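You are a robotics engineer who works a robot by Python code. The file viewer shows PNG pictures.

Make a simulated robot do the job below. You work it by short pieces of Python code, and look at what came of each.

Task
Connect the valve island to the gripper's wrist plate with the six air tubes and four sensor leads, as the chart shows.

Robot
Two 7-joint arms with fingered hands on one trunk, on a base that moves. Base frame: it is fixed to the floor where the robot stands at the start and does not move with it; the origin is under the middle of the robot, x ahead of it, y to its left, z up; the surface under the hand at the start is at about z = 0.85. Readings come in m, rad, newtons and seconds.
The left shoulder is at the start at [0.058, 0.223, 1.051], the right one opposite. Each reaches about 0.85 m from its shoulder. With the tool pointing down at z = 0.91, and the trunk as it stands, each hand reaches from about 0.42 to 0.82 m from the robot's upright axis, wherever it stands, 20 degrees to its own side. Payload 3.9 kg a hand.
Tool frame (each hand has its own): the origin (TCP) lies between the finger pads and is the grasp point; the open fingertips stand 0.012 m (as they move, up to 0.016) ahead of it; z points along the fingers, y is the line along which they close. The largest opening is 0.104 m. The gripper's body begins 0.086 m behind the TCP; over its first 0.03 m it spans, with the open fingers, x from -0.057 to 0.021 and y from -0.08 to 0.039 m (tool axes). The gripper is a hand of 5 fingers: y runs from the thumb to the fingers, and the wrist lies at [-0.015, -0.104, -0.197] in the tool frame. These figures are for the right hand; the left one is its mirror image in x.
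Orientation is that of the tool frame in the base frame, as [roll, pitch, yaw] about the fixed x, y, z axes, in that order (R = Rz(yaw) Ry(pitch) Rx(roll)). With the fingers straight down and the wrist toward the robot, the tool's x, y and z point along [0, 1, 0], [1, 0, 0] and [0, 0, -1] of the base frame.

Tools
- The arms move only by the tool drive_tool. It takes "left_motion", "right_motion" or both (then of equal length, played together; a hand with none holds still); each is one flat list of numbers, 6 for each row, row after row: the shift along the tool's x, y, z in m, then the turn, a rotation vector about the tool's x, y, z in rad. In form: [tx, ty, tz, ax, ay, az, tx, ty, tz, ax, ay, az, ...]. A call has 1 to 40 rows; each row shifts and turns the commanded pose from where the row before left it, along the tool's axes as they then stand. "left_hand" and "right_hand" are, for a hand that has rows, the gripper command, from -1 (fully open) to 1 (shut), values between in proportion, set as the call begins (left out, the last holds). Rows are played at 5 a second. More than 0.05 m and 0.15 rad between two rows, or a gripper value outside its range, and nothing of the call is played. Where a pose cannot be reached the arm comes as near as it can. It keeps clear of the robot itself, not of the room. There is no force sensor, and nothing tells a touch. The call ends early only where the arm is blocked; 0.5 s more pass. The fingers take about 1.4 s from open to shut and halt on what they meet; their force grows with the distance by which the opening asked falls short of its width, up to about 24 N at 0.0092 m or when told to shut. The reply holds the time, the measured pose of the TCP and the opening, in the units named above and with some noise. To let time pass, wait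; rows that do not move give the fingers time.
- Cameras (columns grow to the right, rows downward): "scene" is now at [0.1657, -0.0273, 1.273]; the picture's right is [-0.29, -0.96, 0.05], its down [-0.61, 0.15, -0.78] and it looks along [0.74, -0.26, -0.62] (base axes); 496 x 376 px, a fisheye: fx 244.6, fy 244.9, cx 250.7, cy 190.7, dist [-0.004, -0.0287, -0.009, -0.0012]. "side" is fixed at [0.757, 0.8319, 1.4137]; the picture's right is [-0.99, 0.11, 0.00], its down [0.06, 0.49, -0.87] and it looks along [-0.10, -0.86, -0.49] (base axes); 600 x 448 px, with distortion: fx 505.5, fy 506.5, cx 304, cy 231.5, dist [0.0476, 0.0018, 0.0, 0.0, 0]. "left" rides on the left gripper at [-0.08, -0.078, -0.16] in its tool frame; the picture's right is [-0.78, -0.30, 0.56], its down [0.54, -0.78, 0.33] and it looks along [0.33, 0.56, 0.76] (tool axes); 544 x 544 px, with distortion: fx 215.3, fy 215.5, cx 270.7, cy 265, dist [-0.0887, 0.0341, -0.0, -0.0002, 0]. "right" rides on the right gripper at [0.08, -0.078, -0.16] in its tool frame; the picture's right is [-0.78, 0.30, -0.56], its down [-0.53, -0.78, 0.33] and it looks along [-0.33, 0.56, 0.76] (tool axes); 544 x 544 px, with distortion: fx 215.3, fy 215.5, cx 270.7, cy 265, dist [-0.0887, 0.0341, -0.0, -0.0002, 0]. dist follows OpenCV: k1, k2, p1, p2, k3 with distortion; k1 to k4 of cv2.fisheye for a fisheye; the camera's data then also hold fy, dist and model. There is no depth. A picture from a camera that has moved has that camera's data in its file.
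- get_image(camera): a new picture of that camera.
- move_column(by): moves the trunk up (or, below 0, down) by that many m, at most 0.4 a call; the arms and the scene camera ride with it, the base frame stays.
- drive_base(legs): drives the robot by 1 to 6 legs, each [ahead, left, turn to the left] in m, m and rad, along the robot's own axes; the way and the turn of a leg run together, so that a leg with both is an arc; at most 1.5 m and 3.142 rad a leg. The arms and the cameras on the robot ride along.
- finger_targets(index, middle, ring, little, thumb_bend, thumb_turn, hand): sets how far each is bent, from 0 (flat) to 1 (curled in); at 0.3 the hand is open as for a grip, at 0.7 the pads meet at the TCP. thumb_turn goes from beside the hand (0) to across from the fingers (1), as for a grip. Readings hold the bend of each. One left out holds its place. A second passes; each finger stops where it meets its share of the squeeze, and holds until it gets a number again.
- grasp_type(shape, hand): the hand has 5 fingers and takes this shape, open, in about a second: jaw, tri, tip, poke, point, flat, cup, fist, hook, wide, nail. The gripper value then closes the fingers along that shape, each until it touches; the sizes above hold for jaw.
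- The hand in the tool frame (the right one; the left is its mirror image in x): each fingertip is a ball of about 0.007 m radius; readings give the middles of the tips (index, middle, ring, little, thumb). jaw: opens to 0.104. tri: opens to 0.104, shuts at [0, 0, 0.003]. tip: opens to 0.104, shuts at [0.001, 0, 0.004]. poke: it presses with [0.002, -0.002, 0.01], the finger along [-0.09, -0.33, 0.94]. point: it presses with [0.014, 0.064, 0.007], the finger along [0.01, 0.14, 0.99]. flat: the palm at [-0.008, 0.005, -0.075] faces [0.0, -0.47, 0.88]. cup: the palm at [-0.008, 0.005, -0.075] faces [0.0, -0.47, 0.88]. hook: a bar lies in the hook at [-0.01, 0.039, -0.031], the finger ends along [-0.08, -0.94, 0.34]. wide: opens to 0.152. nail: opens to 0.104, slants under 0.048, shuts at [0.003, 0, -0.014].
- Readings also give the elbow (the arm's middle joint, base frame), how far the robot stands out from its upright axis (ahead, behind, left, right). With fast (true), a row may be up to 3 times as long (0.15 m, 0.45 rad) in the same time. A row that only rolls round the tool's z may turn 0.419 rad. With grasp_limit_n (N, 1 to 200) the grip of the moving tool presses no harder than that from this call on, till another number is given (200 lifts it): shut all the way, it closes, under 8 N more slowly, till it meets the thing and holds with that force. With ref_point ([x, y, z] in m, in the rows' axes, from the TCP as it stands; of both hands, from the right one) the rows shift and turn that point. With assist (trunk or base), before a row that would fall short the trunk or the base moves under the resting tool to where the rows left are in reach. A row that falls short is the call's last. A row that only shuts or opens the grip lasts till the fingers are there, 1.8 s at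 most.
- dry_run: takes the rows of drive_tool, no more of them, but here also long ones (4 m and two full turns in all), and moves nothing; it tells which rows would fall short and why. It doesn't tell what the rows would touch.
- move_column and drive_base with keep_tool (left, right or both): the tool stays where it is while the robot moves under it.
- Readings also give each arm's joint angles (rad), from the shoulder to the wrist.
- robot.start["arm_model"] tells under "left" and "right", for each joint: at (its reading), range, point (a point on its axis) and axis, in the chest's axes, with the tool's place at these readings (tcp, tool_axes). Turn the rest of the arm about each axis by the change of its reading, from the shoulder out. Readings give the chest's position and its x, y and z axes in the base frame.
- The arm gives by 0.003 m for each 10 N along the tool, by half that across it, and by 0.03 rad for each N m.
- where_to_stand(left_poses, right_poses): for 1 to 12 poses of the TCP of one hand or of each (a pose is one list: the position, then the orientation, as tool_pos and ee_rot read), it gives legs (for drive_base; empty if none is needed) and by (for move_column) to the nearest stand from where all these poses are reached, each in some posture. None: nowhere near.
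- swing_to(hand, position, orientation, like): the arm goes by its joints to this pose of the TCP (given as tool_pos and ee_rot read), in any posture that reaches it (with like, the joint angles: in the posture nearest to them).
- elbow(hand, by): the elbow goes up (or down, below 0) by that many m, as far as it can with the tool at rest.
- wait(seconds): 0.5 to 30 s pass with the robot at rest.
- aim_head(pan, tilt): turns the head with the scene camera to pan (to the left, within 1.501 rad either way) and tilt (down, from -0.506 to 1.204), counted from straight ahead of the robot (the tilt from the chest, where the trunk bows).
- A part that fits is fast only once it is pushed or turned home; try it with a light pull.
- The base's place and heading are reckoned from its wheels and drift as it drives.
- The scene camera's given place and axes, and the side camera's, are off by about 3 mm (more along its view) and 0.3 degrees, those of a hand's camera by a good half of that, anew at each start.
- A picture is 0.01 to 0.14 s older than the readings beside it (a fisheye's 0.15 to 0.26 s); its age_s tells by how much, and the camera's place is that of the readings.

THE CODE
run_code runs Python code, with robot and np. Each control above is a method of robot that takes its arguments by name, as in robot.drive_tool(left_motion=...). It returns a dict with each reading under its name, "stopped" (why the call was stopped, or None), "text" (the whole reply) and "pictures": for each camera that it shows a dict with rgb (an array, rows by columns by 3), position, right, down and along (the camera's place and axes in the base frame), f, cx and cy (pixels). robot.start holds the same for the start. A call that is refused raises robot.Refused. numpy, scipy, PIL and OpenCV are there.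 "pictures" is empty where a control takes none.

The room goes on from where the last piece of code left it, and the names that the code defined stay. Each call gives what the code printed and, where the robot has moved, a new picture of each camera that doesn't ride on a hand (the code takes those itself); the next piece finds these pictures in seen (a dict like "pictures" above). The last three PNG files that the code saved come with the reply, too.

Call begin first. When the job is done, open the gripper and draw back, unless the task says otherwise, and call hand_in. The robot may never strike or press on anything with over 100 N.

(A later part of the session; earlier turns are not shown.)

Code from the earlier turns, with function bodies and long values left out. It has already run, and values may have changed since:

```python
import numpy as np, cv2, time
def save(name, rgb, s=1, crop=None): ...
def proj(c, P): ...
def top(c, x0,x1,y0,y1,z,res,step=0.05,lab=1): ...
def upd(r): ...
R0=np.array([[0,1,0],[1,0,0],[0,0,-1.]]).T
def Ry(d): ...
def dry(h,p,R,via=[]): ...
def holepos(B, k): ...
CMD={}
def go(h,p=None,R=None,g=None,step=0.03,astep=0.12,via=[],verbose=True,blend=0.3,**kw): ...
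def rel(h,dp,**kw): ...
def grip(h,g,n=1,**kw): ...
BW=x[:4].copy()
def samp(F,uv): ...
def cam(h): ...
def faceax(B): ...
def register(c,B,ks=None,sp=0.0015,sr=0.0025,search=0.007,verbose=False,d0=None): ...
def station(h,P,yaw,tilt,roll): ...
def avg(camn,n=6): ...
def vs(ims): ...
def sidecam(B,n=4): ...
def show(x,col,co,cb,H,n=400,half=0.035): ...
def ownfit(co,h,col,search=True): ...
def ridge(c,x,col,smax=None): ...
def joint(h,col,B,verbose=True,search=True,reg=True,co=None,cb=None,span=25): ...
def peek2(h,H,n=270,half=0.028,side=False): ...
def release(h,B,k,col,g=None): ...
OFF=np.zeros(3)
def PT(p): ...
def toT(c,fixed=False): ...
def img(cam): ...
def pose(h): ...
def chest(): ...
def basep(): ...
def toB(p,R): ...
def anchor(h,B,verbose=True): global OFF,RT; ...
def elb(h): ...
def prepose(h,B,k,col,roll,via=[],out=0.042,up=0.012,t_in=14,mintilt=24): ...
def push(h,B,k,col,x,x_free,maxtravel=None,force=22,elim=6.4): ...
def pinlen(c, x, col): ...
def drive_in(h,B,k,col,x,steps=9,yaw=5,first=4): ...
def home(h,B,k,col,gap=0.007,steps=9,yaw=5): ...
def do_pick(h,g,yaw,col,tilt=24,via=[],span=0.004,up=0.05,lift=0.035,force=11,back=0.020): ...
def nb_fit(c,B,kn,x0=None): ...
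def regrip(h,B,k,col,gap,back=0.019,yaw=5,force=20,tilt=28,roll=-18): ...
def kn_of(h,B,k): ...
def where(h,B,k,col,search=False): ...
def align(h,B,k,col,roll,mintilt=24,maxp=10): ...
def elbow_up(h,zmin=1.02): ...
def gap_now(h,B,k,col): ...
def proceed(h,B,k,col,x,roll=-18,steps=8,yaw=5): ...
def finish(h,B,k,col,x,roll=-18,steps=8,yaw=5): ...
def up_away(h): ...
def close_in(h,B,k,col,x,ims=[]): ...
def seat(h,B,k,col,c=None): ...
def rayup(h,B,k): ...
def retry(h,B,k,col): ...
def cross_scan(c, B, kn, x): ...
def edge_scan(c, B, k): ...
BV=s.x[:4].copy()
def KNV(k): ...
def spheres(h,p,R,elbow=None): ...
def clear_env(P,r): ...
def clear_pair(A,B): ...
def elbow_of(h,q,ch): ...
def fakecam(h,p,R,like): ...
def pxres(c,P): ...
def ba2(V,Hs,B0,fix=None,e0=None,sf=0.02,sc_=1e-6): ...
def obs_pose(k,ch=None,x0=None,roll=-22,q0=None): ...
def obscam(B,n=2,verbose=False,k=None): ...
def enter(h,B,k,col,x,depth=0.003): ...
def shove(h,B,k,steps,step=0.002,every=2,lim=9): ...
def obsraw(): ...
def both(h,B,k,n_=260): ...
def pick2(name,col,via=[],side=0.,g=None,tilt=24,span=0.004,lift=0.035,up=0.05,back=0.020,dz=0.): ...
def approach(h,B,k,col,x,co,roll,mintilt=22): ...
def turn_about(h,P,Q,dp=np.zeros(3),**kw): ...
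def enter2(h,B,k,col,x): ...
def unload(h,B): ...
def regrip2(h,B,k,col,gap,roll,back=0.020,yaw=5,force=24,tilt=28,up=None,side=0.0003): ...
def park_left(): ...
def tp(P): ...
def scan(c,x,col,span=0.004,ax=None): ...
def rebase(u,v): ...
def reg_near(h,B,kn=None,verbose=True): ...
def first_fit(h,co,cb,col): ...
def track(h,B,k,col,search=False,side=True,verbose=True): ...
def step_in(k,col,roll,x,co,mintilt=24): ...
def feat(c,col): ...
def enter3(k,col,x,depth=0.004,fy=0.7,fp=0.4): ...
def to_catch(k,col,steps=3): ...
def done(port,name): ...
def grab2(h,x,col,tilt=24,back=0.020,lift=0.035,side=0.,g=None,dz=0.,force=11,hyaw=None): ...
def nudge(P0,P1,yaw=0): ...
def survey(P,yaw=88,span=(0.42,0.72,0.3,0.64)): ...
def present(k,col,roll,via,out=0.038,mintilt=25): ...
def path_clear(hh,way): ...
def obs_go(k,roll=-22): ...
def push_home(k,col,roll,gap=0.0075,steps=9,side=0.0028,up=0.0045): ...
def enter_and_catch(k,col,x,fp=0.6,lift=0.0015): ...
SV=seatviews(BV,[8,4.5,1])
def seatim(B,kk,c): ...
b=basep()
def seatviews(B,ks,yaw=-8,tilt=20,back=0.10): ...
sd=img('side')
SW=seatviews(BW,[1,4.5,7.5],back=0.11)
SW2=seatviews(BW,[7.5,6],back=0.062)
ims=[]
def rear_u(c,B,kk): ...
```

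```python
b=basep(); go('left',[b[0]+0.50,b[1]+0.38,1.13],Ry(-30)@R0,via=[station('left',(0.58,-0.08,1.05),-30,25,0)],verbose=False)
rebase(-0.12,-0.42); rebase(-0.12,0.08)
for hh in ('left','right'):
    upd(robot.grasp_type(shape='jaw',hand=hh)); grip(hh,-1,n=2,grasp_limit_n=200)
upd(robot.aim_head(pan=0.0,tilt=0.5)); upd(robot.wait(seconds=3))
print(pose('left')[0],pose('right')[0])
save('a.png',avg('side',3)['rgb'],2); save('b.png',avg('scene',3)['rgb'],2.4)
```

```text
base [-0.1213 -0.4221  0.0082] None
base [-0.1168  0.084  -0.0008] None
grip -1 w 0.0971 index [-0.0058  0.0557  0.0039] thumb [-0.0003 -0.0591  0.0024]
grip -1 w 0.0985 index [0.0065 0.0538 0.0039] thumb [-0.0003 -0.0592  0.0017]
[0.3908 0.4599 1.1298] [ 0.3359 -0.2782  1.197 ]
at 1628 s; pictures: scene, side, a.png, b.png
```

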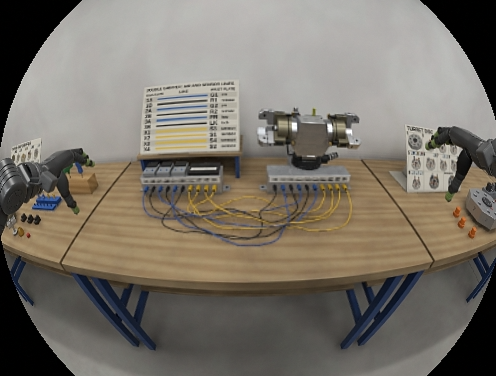

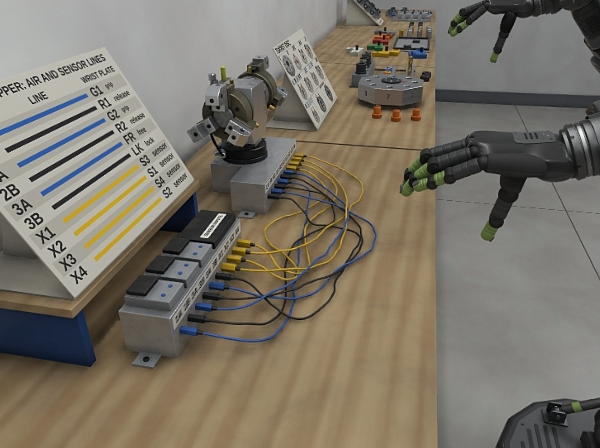

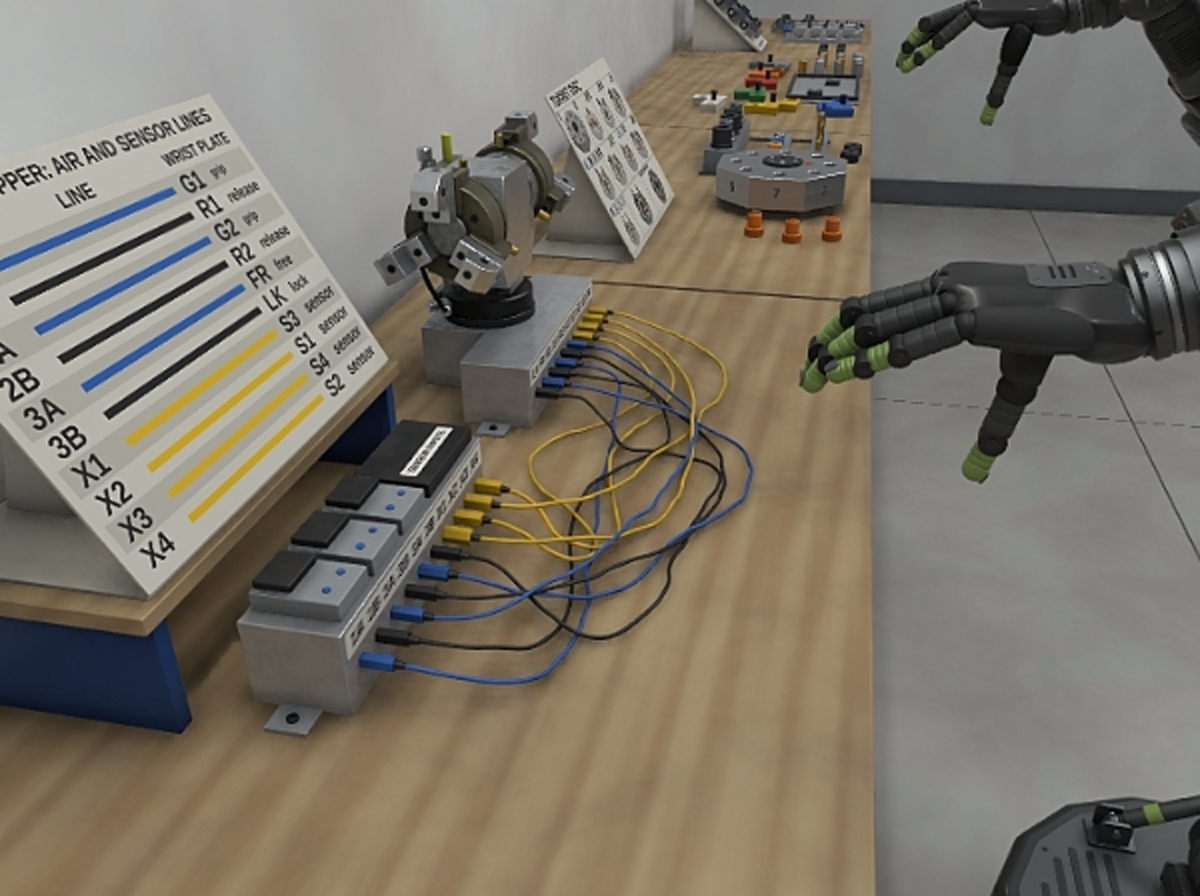

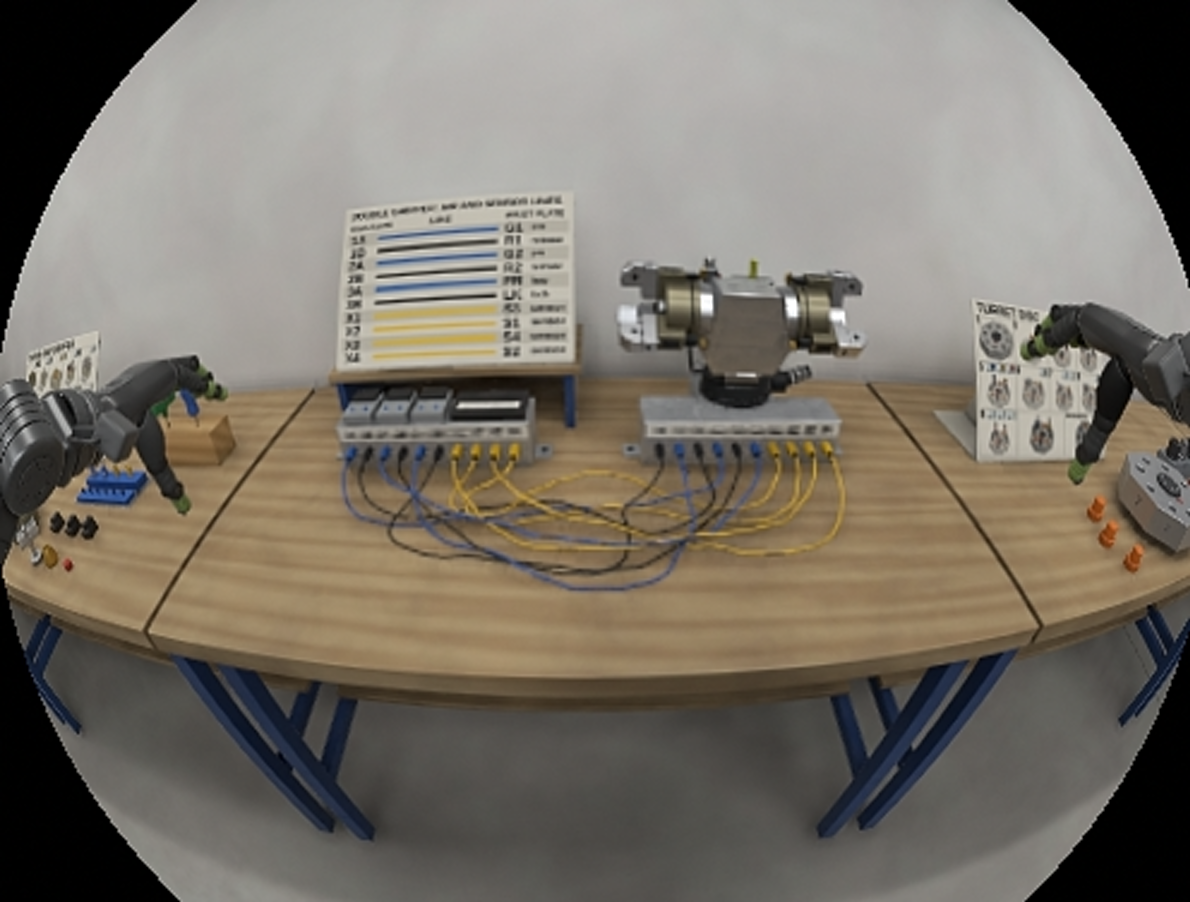

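Request:
hand_in()

```text
Handed in.
```

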